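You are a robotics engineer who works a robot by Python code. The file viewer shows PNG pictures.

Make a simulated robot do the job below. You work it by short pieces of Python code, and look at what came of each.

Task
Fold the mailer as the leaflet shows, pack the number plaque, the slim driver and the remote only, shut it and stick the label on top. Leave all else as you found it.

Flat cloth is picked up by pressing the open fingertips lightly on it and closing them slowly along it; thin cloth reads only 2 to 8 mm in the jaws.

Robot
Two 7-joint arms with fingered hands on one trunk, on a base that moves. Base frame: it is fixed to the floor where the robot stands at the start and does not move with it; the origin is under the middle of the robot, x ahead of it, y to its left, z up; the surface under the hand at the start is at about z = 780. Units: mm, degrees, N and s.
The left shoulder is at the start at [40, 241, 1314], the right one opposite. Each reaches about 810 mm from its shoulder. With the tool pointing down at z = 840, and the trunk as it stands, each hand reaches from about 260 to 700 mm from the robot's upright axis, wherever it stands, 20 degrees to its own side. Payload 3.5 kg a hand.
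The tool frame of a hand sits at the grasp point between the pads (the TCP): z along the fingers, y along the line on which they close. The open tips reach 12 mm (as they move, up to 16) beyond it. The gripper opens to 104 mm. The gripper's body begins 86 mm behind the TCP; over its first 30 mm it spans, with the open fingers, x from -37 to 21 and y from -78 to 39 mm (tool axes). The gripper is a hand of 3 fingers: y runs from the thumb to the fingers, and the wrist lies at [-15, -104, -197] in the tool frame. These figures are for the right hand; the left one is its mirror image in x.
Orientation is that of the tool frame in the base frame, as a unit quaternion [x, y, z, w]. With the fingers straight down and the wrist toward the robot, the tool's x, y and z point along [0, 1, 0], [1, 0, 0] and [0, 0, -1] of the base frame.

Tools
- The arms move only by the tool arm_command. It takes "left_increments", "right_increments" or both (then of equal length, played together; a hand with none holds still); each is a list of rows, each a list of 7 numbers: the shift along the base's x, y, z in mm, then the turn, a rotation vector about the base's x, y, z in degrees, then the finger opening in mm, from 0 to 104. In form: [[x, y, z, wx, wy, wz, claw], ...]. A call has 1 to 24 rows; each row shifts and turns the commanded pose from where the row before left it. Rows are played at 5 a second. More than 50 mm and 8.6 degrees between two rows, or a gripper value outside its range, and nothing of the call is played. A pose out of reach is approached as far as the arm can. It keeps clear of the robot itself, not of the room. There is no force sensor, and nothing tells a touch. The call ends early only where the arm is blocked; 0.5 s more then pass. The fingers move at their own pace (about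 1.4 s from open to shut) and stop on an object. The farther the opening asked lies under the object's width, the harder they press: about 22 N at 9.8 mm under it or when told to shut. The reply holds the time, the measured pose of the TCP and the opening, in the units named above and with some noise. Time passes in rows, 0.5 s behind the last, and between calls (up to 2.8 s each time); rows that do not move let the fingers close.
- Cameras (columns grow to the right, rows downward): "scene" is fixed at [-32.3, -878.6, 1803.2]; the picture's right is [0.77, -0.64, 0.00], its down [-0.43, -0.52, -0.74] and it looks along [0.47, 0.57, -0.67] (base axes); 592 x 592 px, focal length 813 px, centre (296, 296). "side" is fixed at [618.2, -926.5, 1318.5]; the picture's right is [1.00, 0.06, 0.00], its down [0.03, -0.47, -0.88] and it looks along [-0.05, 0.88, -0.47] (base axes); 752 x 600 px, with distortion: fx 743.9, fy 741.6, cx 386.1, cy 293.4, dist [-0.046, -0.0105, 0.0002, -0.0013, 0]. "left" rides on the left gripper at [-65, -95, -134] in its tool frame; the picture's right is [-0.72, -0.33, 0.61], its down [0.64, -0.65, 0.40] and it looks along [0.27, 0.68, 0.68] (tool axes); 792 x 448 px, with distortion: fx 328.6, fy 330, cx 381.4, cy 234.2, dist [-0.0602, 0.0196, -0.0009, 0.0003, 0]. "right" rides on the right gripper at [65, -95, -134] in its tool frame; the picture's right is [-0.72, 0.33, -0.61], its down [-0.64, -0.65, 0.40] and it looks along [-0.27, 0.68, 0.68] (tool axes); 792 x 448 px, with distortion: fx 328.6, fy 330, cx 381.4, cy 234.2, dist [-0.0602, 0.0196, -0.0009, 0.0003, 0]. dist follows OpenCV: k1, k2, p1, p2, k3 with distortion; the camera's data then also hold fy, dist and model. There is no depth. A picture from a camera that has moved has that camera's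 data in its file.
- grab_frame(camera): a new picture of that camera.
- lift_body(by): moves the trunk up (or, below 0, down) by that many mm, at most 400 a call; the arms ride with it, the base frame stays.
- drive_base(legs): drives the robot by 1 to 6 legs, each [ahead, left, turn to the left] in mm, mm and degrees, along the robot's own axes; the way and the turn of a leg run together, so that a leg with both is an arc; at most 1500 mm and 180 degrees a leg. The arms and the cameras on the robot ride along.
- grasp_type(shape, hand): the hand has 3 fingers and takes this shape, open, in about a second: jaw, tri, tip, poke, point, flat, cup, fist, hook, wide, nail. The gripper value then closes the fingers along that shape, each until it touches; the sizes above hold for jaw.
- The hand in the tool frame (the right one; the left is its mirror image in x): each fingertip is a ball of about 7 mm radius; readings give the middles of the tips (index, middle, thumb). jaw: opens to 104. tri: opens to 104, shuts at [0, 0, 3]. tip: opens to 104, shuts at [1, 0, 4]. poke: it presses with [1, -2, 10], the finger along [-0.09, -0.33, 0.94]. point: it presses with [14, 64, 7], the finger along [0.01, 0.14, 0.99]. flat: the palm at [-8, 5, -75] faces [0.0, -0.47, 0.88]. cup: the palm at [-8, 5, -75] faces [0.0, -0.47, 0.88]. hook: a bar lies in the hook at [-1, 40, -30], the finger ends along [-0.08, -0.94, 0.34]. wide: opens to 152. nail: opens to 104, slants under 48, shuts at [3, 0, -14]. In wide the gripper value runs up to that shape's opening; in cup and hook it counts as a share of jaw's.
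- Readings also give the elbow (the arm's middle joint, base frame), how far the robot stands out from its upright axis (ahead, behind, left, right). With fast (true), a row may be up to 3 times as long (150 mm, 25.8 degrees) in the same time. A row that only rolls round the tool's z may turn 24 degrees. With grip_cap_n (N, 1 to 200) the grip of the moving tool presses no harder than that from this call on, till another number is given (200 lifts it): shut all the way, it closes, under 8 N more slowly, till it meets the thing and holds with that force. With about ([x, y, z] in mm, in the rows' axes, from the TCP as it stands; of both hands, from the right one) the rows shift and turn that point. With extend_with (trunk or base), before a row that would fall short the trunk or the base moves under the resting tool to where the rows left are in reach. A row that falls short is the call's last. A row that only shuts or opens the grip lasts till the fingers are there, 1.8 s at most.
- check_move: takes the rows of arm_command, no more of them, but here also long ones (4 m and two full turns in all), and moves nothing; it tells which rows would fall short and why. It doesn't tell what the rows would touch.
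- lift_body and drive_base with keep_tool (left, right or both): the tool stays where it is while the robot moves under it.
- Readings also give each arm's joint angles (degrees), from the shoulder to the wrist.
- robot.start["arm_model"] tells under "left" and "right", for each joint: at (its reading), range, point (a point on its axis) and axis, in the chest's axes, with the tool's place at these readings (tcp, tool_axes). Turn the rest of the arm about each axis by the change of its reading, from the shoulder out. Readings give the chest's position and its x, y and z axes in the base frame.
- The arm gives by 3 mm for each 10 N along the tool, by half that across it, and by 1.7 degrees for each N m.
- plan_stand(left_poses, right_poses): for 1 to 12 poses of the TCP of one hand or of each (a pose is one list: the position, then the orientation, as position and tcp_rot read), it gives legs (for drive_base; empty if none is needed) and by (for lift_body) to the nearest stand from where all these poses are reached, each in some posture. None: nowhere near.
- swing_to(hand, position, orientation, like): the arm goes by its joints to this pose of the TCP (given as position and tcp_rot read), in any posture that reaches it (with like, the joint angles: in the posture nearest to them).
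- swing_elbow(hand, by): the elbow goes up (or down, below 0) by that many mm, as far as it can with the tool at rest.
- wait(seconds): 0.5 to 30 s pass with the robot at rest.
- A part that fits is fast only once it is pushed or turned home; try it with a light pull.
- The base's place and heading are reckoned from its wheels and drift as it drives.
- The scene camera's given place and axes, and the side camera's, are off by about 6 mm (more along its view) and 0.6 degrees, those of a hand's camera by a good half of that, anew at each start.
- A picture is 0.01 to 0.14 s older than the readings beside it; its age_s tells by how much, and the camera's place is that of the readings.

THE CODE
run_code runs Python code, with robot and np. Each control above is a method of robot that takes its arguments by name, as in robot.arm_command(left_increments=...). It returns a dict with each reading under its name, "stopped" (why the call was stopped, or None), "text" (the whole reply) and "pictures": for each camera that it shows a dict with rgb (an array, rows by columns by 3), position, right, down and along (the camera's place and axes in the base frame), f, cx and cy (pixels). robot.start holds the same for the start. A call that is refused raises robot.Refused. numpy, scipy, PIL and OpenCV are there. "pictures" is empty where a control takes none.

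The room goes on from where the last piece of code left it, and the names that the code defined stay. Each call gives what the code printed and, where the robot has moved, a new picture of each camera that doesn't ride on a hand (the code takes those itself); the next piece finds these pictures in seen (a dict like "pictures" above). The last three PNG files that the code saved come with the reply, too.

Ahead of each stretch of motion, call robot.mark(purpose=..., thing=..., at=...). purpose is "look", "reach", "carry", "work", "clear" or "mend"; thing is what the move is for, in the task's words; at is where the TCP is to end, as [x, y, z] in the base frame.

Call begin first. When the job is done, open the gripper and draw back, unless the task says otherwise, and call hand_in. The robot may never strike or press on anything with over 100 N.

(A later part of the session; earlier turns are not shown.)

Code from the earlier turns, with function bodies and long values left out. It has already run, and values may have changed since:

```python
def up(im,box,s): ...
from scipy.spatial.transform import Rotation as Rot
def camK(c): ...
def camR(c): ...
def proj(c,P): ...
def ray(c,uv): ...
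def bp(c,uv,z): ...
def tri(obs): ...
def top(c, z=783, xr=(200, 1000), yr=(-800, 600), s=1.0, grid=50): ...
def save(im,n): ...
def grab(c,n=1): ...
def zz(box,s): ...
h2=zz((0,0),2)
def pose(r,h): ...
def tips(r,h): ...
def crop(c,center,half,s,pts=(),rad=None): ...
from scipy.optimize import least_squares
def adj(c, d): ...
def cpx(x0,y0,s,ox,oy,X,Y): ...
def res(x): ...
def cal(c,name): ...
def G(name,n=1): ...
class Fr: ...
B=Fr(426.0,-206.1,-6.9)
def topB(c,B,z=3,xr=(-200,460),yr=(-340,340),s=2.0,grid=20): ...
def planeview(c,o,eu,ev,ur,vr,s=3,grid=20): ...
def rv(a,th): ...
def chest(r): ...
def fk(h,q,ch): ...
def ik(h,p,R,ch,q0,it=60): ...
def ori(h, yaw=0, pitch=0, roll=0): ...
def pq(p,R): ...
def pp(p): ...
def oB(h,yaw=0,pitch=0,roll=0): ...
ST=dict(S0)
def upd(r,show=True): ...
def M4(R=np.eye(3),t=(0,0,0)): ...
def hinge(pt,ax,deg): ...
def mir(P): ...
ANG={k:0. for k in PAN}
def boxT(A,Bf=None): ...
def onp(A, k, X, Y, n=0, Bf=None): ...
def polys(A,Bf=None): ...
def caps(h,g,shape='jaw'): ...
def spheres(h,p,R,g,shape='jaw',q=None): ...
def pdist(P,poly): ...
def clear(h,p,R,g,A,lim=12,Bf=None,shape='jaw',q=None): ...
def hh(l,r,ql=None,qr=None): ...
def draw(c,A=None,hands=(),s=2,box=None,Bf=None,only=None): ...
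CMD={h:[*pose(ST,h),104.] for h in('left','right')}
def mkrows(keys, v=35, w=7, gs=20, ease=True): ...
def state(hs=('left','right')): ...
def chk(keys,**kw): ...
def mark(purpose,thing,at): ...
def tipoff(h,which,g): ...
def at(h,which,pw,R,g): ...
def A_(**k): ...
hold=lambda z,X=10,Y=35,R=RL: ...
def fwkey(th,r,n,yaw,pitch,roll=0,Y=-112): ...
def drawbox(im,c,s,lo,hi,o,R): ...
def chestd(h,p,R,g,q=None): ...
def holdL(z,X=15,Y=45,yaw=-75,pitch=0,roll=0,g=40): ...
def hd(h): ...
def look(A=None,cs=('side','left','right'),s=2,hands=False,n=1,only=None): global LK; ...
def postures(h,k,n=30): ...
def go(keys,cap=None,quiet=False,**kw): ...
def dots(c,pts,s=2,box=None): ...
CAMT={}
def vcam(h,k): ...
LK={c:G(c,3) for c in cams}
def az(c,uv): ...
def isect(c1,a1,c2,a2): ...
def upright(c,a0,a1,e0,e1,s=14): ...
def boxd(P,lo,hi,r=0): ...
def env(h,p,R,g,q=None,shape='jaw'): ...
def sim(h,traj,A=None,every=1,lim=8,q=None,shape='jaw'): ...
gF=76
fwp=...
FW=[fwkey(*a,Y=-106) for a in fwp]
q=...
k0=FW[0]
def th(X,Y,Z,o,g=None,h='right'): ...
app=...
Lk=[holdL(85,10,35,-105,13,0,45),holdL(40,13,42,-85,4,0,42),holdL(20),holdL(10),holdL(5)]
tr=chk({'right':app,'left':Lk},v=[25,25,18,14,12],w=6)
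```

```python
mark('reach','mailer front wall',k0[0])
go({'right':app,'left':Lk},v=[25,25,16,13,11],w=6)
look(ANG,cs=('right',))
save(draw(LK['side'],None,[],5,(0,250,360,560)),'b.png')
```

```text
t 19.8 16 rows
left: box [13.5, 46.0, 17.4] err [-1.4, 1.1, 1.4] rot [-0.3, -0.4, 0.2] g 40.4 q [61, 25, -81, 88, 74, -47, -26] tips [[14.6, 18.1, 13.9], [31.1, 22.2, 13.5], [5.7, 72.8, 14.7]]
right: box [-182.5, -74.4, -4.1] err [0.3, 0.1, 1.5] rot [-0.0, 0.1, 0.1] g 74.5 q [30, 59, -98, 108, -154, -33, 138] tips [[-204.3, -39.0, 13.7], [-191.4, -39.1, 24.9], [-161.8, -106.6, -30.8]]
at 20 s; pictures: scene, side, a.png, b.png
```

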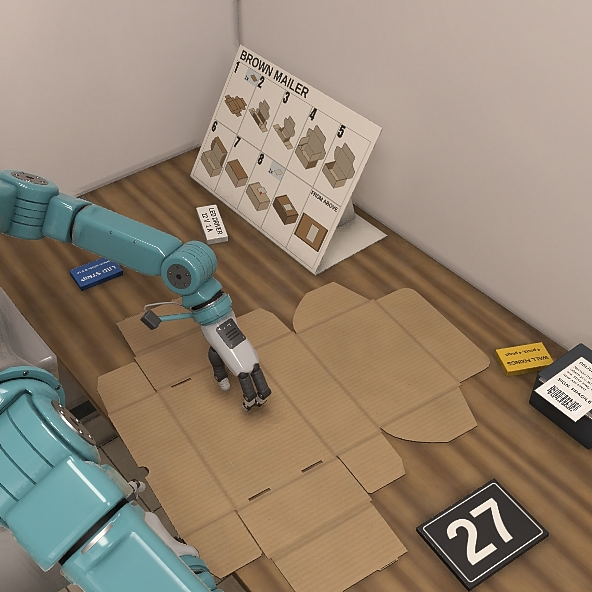

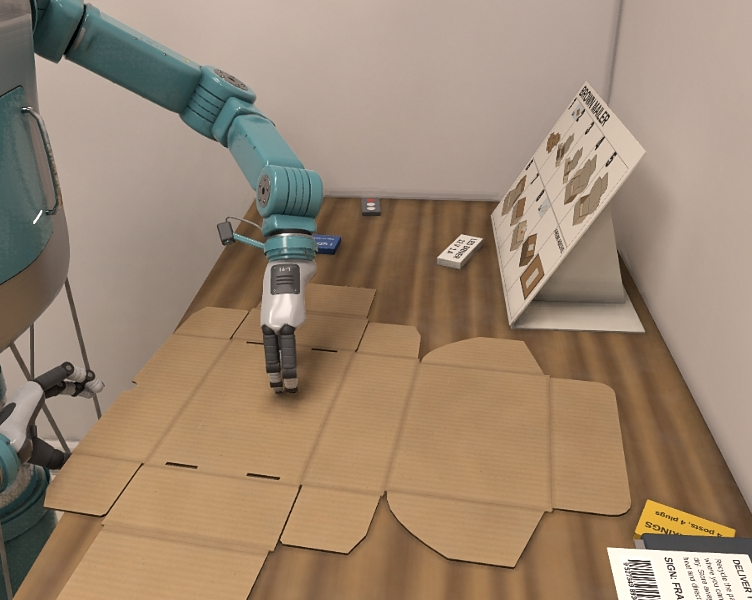

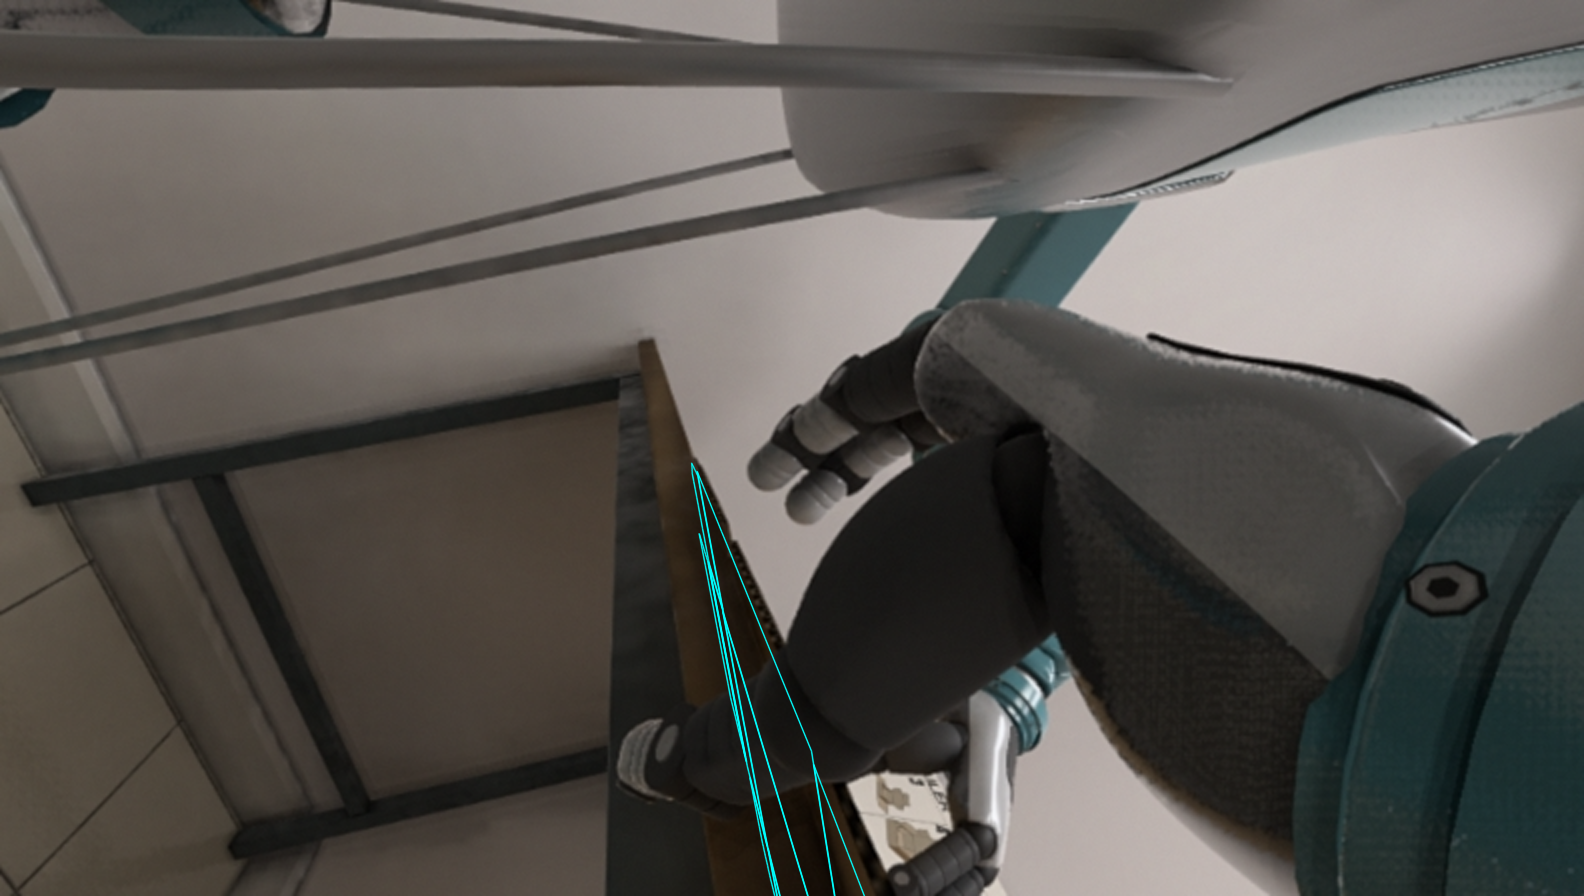

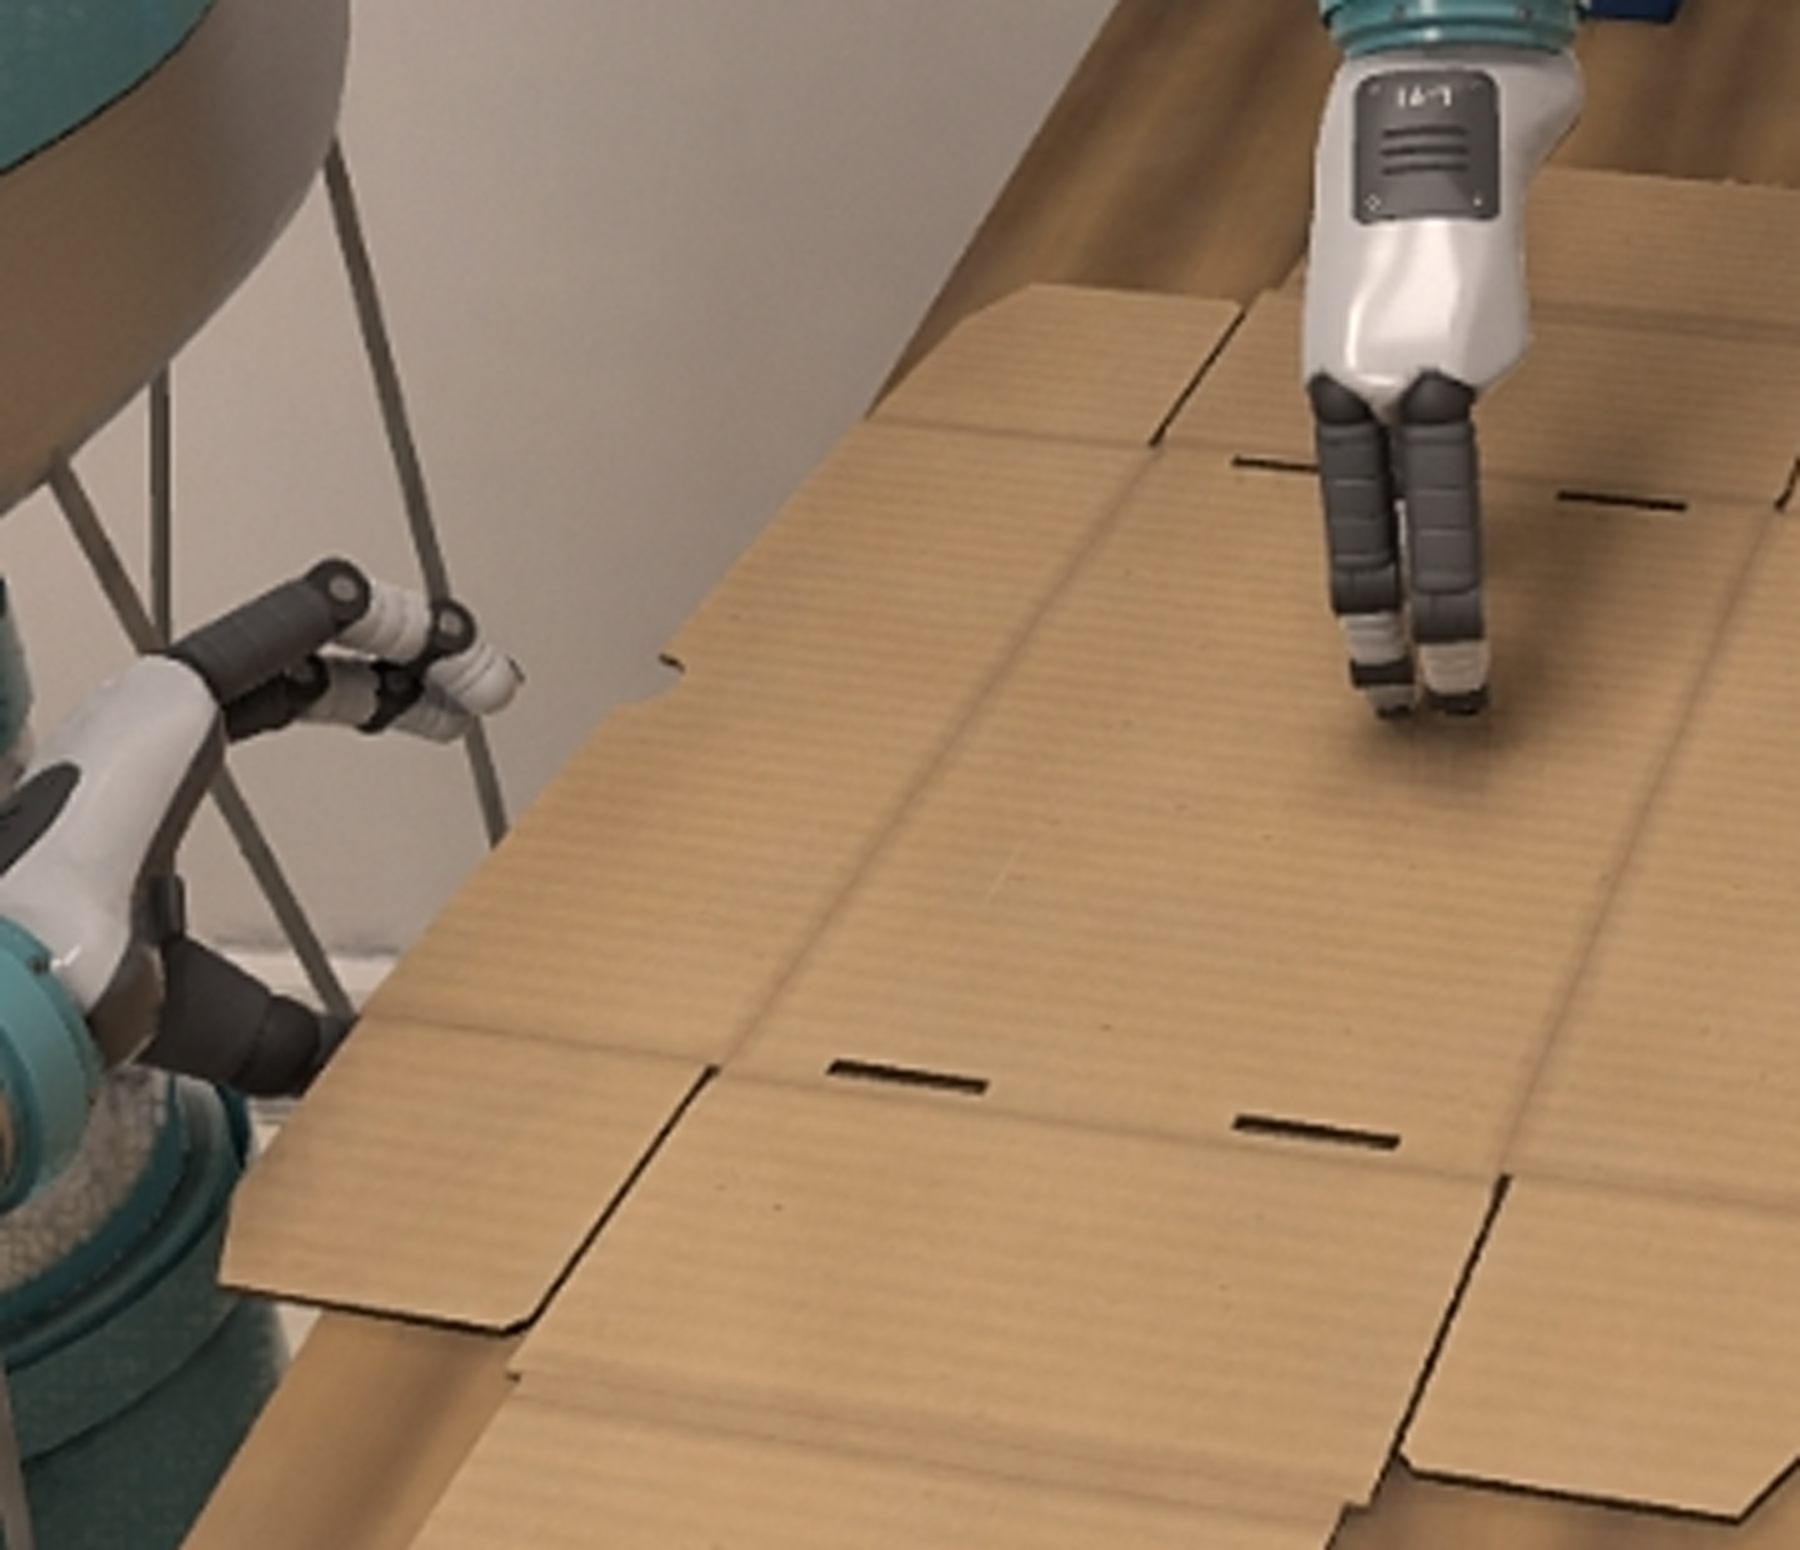

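```python
def sync(h): CMD[h][0],CMD[h][1]=pose(ST,h)
sync('left');sync('right')
def rel(h,d,R=None,g=None,box=True): return (CMD[h][0]+(B.R@np.array(d,float) if box else np.array(d,float)),CMD[h][1] if R is None else R,CMD[h][2] if g is None else g)
print(ST['left_fingertips'])
k=rel('left',[0,0,-7]); mark('work','mailer base, held down',k[0])
go({'left':[k]},v=3.5); print(ST['left_fingertips'])
```

```text
[[-6.2, 27.2, 3.6], [10.8, 27.5, 4.1], [-0.5, -28.0, 2.5]]
t 20.9 3 rows
left: box [14.7, 44.8, 15.1] err [1.1, -1.3, 4.7] rot [0.2, 0.1, 0.0] g 41.5 q [61, 24, -82, 87, 74, -47, -26] tips [[15.9, 16.9, 11.5], [32.4, 21.1, 11.1], [7.6, 73.2, 12.5]]
right: box [-183.6, -74.4, -5.8] err [-1.1, 0.1, -1.7] rot [0.0, -0.1, 0.1] g 74.5 q [30, 59, -98, 108, -154, -33, 138] tips [[-205.5, -39.1, 12.0], [-192.6, -39.2, 23.2], [-162.8, -106.6, -32.5]]
[[-6.2, 27.2, 3.6], [10.8, 27.5, 4.1], [0.5, -29.3, 2.5]]
at 21 s; pictures: scene, side
```

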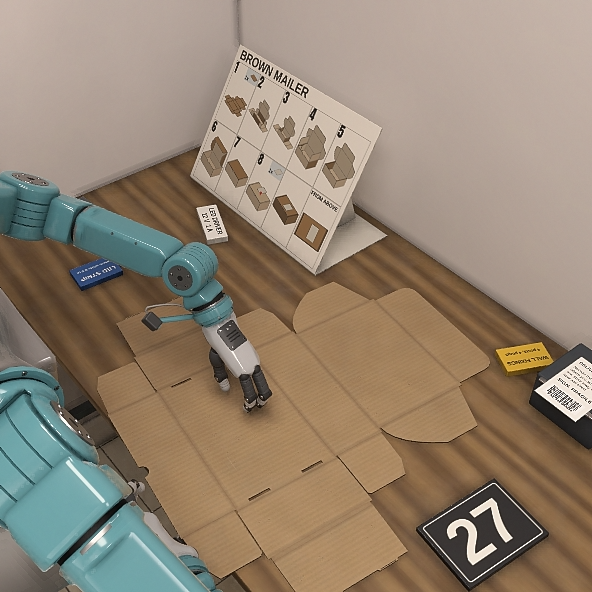

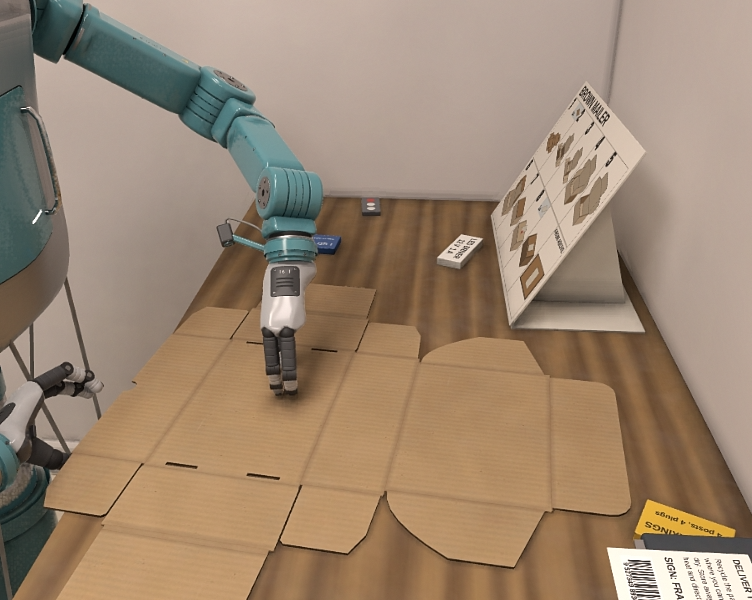

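```python
k=holdL(-2); CMD['left']=list(k); CMD['right']=list(k0)
rows,tr=mkrows({'right':FW[1:]},v=16,w=5)
r=robot.check_move(right_increments=np.round(rows['right'],3).tolist()); print(r['text'])
if 'every row is in reach' in r['text']:
    mark('work','mailer front wall',FW[-1][0])
    go({'right':FW[1:]},v=16,w=5)
    look(A_(fw=115),cs=('side','left'))
```

```text
every row is in reach
right fingertips at the last pose, as now bent (base frame): [[320.0, -234.0, 900.0], [335.0, -236.0, 908.0], [347.0, -303.0, 846.0]]
t 23.8 12 rows
left: box [16.4, 44.5, 14.9] err [1.3, -0.7, 5.9] rot [0.0, -0.7, 0.0] g 38.8 q [61, 24, -82, 87, 74, -47, -27] tips [[18.0, 17.6, 11.7], [33.7, 21.6, 11.6], [11.7, 68.8, 13.4]]
right: box [-85.5, -73.5, 98.7] err [-2.4, 2.5, 1.3] rot [0.4, 0.3, -0.1] g 74.7 q [75, 62, -125, 116, -143, -34, 161] tips [[-104.2, -39.2, 121.4], [-89.5, -39.5, 130.1], [-68.8, -102.9, 67.9]]
at 24 s; pictures: scene, side, a.png, b.png
```

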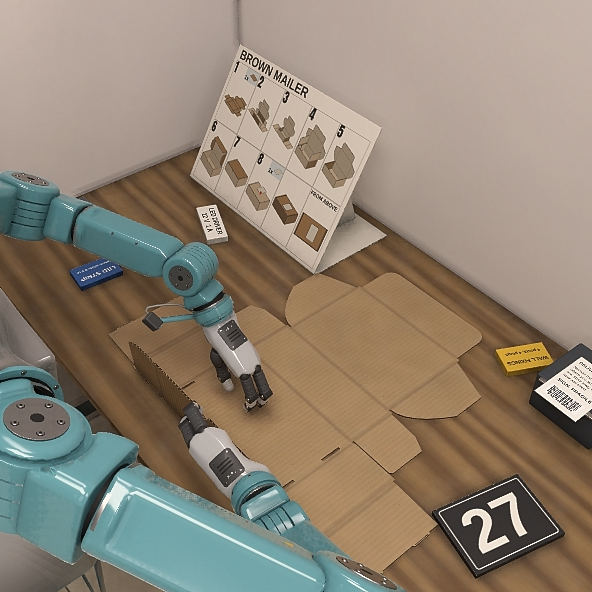

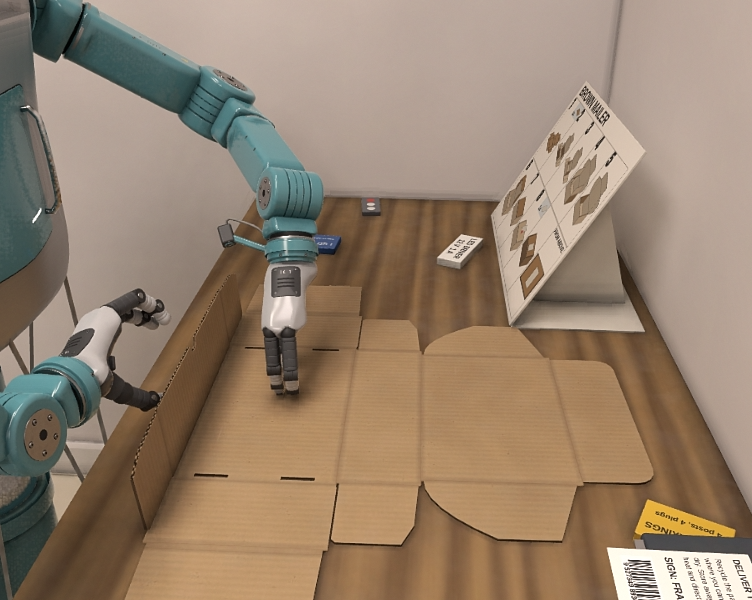

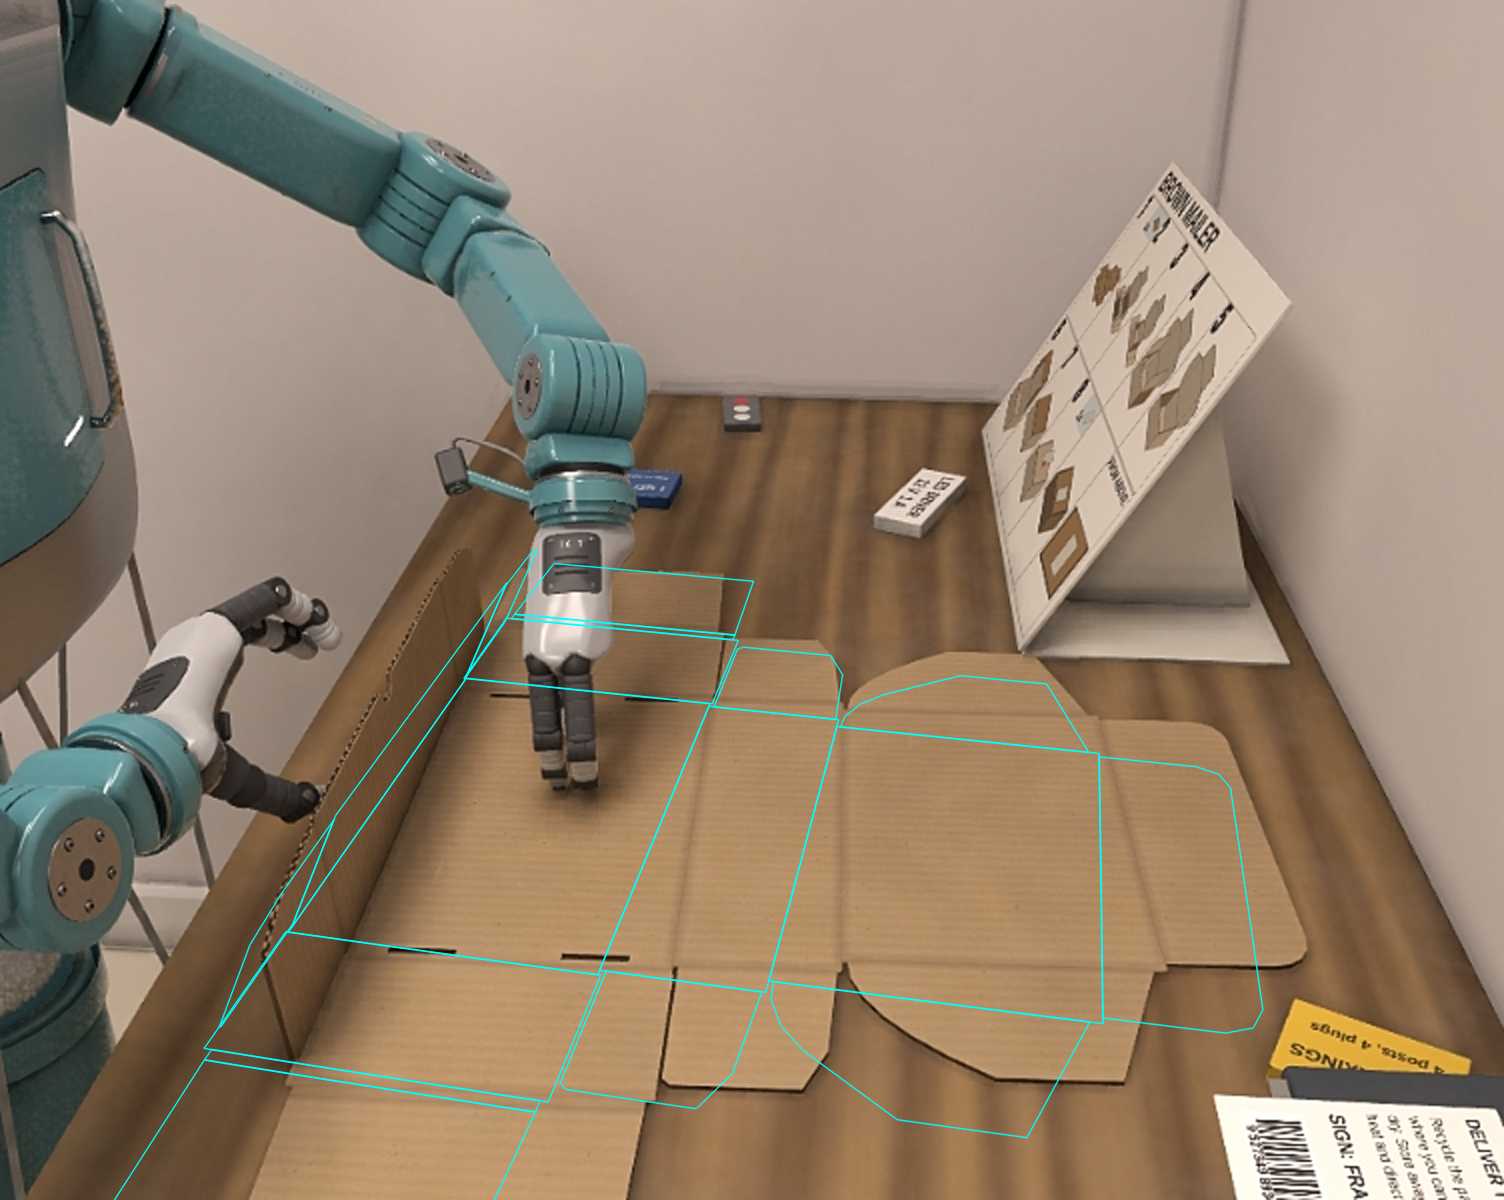

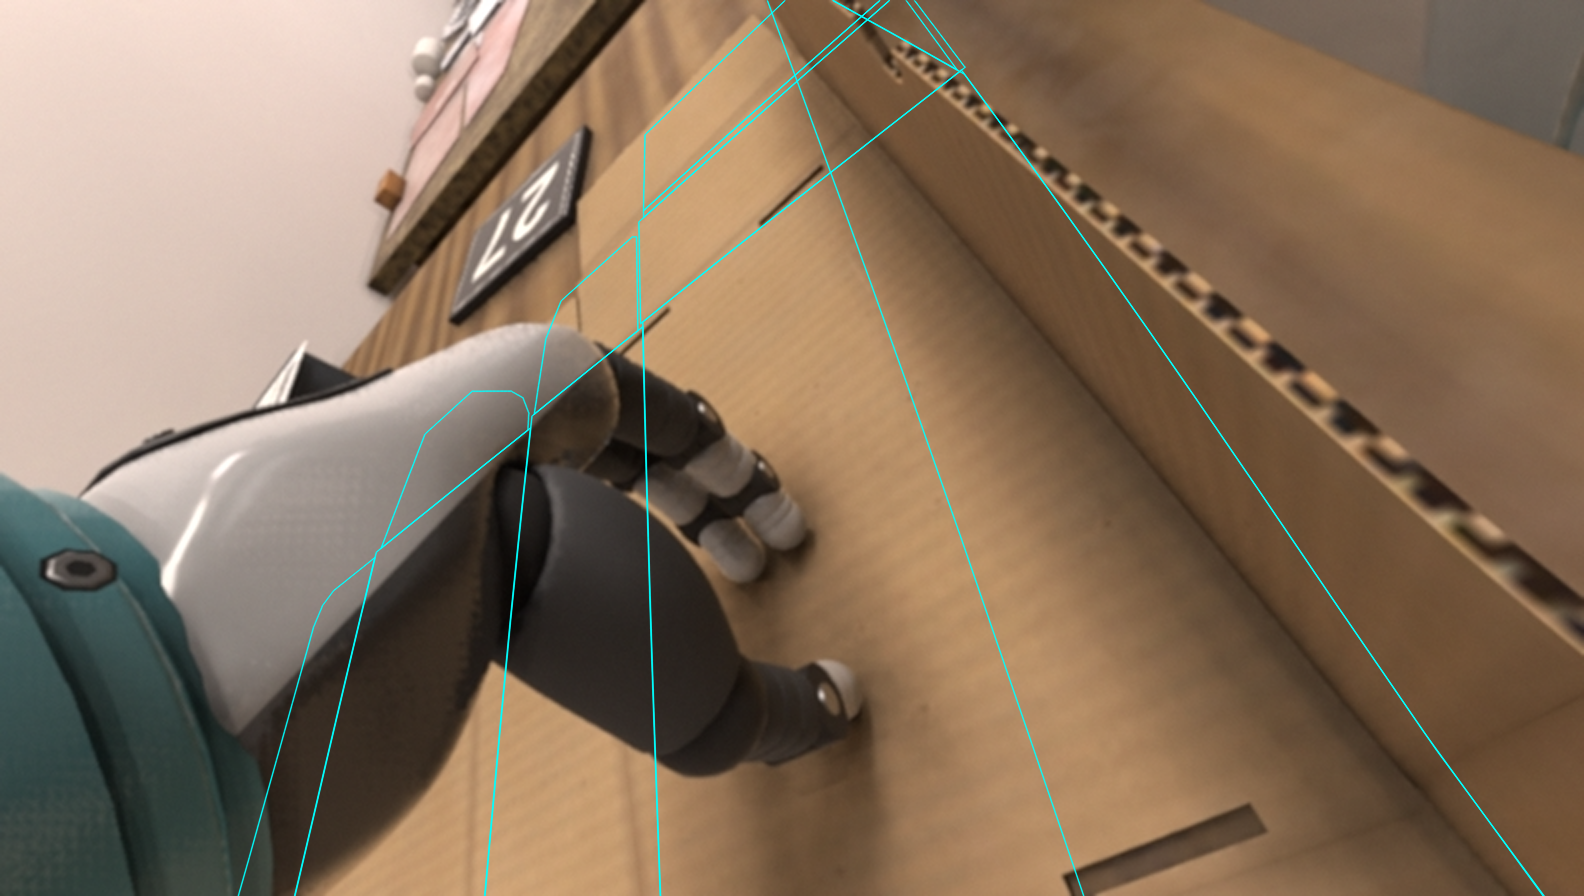

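```python
def fit(obs,free=(),pose_free=True,A0_=None,apply=True,prior=None):
    # obs: (camera dict or name, panel, X, Y, n, uv)
    global B
    A=dict(A0_ or ANG); free=list(free)
    def un(x):
        Bf=Fr(x[0],x[1],x[2]) if pose_free else B
        a=dict(A); a.update(zip(free,x[3:])); return Bf,a
    x0=np.r_[B.o[:2],B.yaw,[A[k] for k in free]]
    def res(x):
        Bf,a=un(x); T=boxT(a,Bf); r=[]
        for c,k,X,Y,n,uv in obs:
            c=LK[c] if isinstance(c,str) else c
            r+=list(np.nan_to_num(proj(c,(T[k]@[X,Y,1.5+n,1])[:3])-np.array(uv),nan=500))
        return np.r_[r,(x-x0)*0.01]
    s=least_squares(res,x0,loss='soft_l1'); Bf,a=un(s.x)
    print('pose',pp(np.r_[Bf.o[:2],Bf.yaw]),{k:round(float(a[k]),1) for k in free},'res',np.round(np.linalg.norm(s.fun[:2*len(obs)].reshape(-1,2),axis=1),1).tolist())
    if apply: B=Bf; ANG.update(a)
    return Bf,a
ANG['fw']=85
fit([('side','base',-63.6,-127.4,1.5,h2(389,950)),('side','base',-28.4,-127.4,1.5,h2(456,952)),('side','base',28.4,-127.4,1.5,h2(561,956)),('side','base',63.6,-127.4,1.5,h2(629,958)),
('side','dr',309.5,-202,1.5,h2(1125,1079)),('side','dr',250,-202,1.5,h2(995,1077)),('side','dl',309.5,202,1.5,h2(1036,655)),('side','dl',250,202,1.5,h2(949,652)),('side','il',81,314.5,1.5,h2(722,574)),
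('side','efr',-157,-212.5,0,h2(266,957)),('side','efl',-169,188,0,h2(459,550))],['fw','efr','efl'])
save(draw(LK['side'],ANG),'a.png');save(draw(LK['scene'],ANG),'b.png');save(draw(LK['right'],ANG),'c.png'); state()
```

```text
pose [444.9, -211.7, 1.0] {'fw': 82.8, 'efr': 4.1, 'efl': 5.2} res [0.4, 0.4, 0.6, 0.2, 1.5, 1.5, 2.2, 0.5, 0.9, 0.1, 1.2]
left: box [3.5, 47.8, 14.9] err [1.3, -0.7, 5.9] rot [0.0, -0.7, 0.0] g 38.8 q [61, 24, -82, 87, 74, -47, -27] tips [[1.3, 20.9, 11.7], [17.5, 22.7, 11.6], [2.2, 72.5, 13.4]]
right: box [-113.6, -55.2, 98.7] err [-2.4, 2.5, 1.3] rot [0.4, 0.3, -0.1] g 74.7 q [75, 62, -125, 116, -143, -34, 161] tips [[-127.4, -18.6, 121.4], [-112.9, -20.9, 130.1], [-101.0, -86.6, 67.9]]
at 24 s; pictures: a.png, b.png, c.png
```

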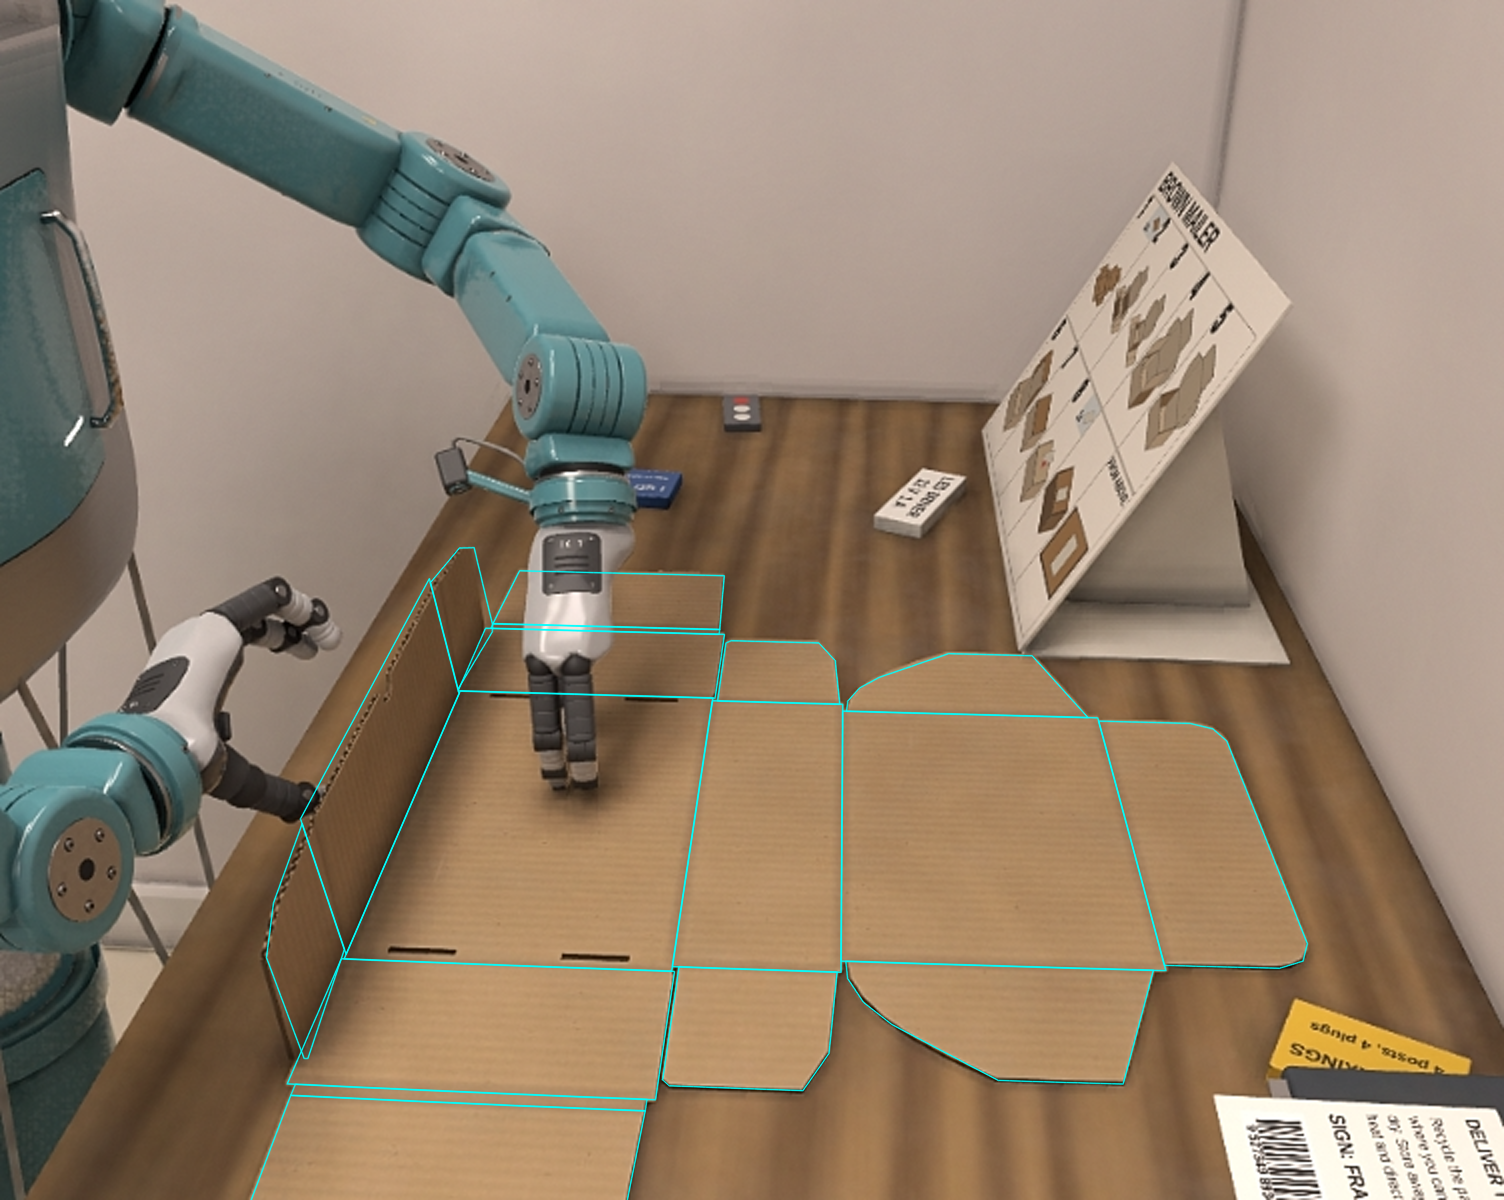

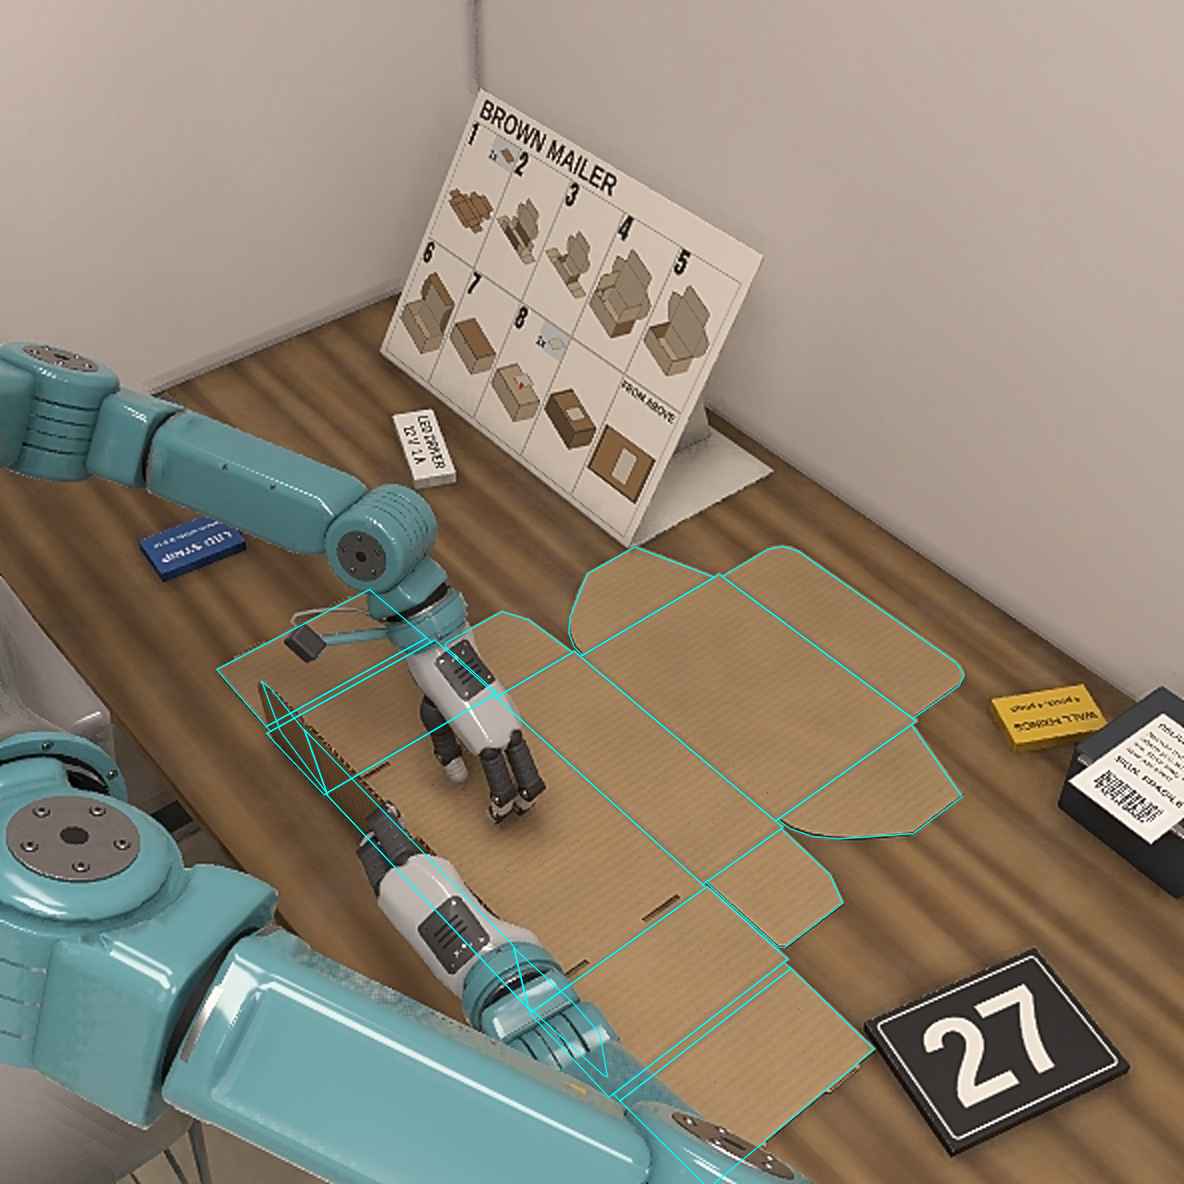

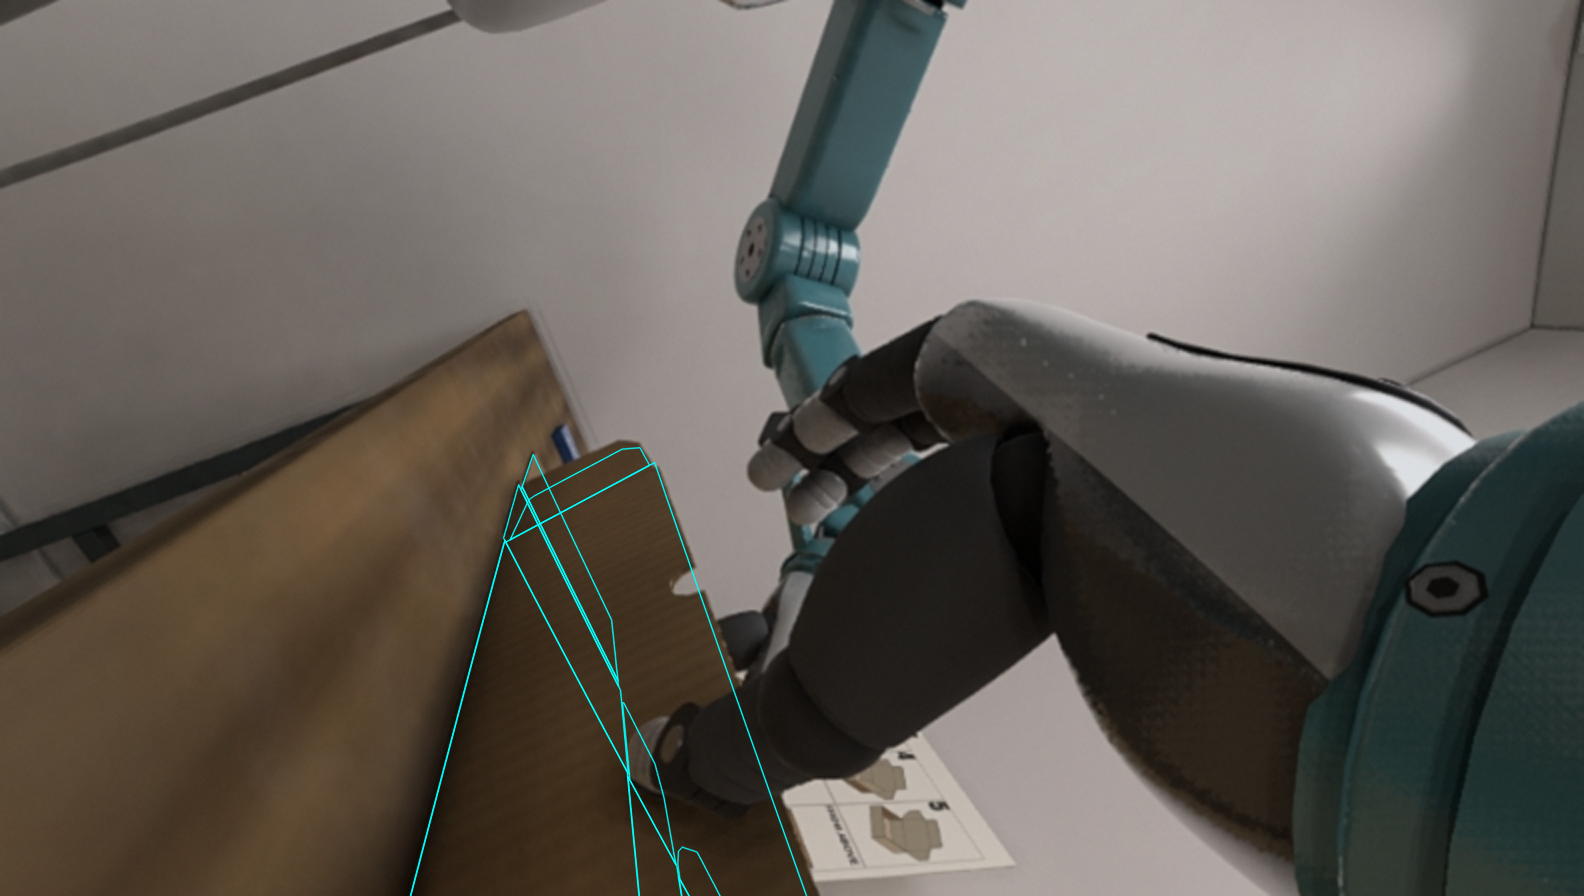

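```python
def livepose(h,n=4):
    ps=[];Rs=[]
    for i in range(n):
        c=robot.grab_frame(camera=h)['pictures'][h]; t=CAMT[h]
        Rc=camR(c); Rt=camR(t); R=Rc.T@Rt; ps.append(np.array(c['position'])-R@t['position']); Rs.append(R)
    return np.mean(ps,0),Rot.from_matrix(Rs).mean().as_matrix()
def live():
    for h in('left','right'):
        p,R=livepose(h); ST[h+'_position']=p; ST[h+'_tcp_rot']=Rot.from_matrix(R).as_quat()
    state()
live(); print(ST['right_fingertips'],ST['left_fingertips'])
r=robot.grab_frame(camera='left'); print(r.keys(), r['text'])
```

```text
left: box [3.7, 48.0, 16.1] err [1.5, -0.4, 7.1] rot [-0.0, -0.5, -0.1] g 38.8 q [61, 24, -82, 87, 74, -47, -27] tips [[1.5, 21.2, 12.8], [17.7, 23.0, 12.7], [2.5, 72.8, 14.5]]
right: box [-114.9, -54.3, 99.5] err [-3.8, 3.3, 2.1] rot [0.5, 0.1, -0.2] g 74.7 q [75, 62, -125, 116, -143, -34, 161] tips [[-128.7, -17.7, 122.2], [-114.2, -20.1, 131.0], [-102.3, -85.7, 68.6]]
[[6.2, 44.6, 4.1], [-10.9, 45.1, 3.3], [-0.6, -45.6, 3.8]] [[-5.5, 26.4, 3.2], [10.8, 26.6, 3.5], [1.8, -24.7, 1.5]]
dict_keys(['stopped', 'text', 'taken', 'pictures']) taken
at 24 s; pictures: none, as the robot has not moved
```

```python
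gF=76
Rr=CMD['right'][1]
def fwk(th,r,n,Y,R): return at('right','thumb',onp(A_(fw=th),'fw',-86.5-r,Y,-n),R,gF)
ks=[fwk(68,68,10,-86,oB('right',82,44,-27)),fwk(50,68,10,-86,oB('right',82,42,-27))]
for k in ks: print(env('right',*k),clear('right',*k,A_(fw=60)))
mark('mend','mailer front wall',ks[-1][0])
go({'right':ks},v=15); live()
look(ANG,cs=('side','right'))
```

```text
{} {'fw:thumb': -10.5}
{} {'fw:thumb': 10.7}
t 25.1 4 rows
left: box [3.5, 47.7, 14.9] err [1.3, -0.8, 5.9] rot [0.0, -0.6, 0.0] g 38.7 q [61, 24, -82, 87, 74, -47, -27] tips [[1.3, 20.8, 11.7], [17.5, 22.6, 11.5], [2.2, 72.4, 13.4]]
right: box [-147.6, -50.8, 77.5] err [0.3, 1.4, 1.5] rot [0.1, 0.0, 0.2] g 75.4 q [68, 64, -123, 119, -139, -29, 152] tips [[-160.3, -12.9, 98.7], [-145.6, -15.1, 107.2], [-136.2, -85.5, 47.9]]
left: box [3.8, 47.9, 16.0] err [1.6, -0.5, 7.0] rot [0.0, -0.5, -0.1] g 38.7 q [61, 24, -82, 87, 74, -47, -27] tips [[1.6, 21.1, 12.8], [17.8, 22.9, 12.6], [2.6, 72.7, 14.5]]
right: box [-148.8, -51.1, 76.8] err [-0.9, 1.1, 0.8] rot [0.2, -0.0, 0.1] g 75.4 q [68, 64, -123, 119, -139, -29, 152] tips [[-161.5, -13.2, 98.0], [-146.8, -15.4, 106.6], [-137.5, -85.8, 47.2]]
at 25 s; pictures: scene, side, a.png, b.png
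```

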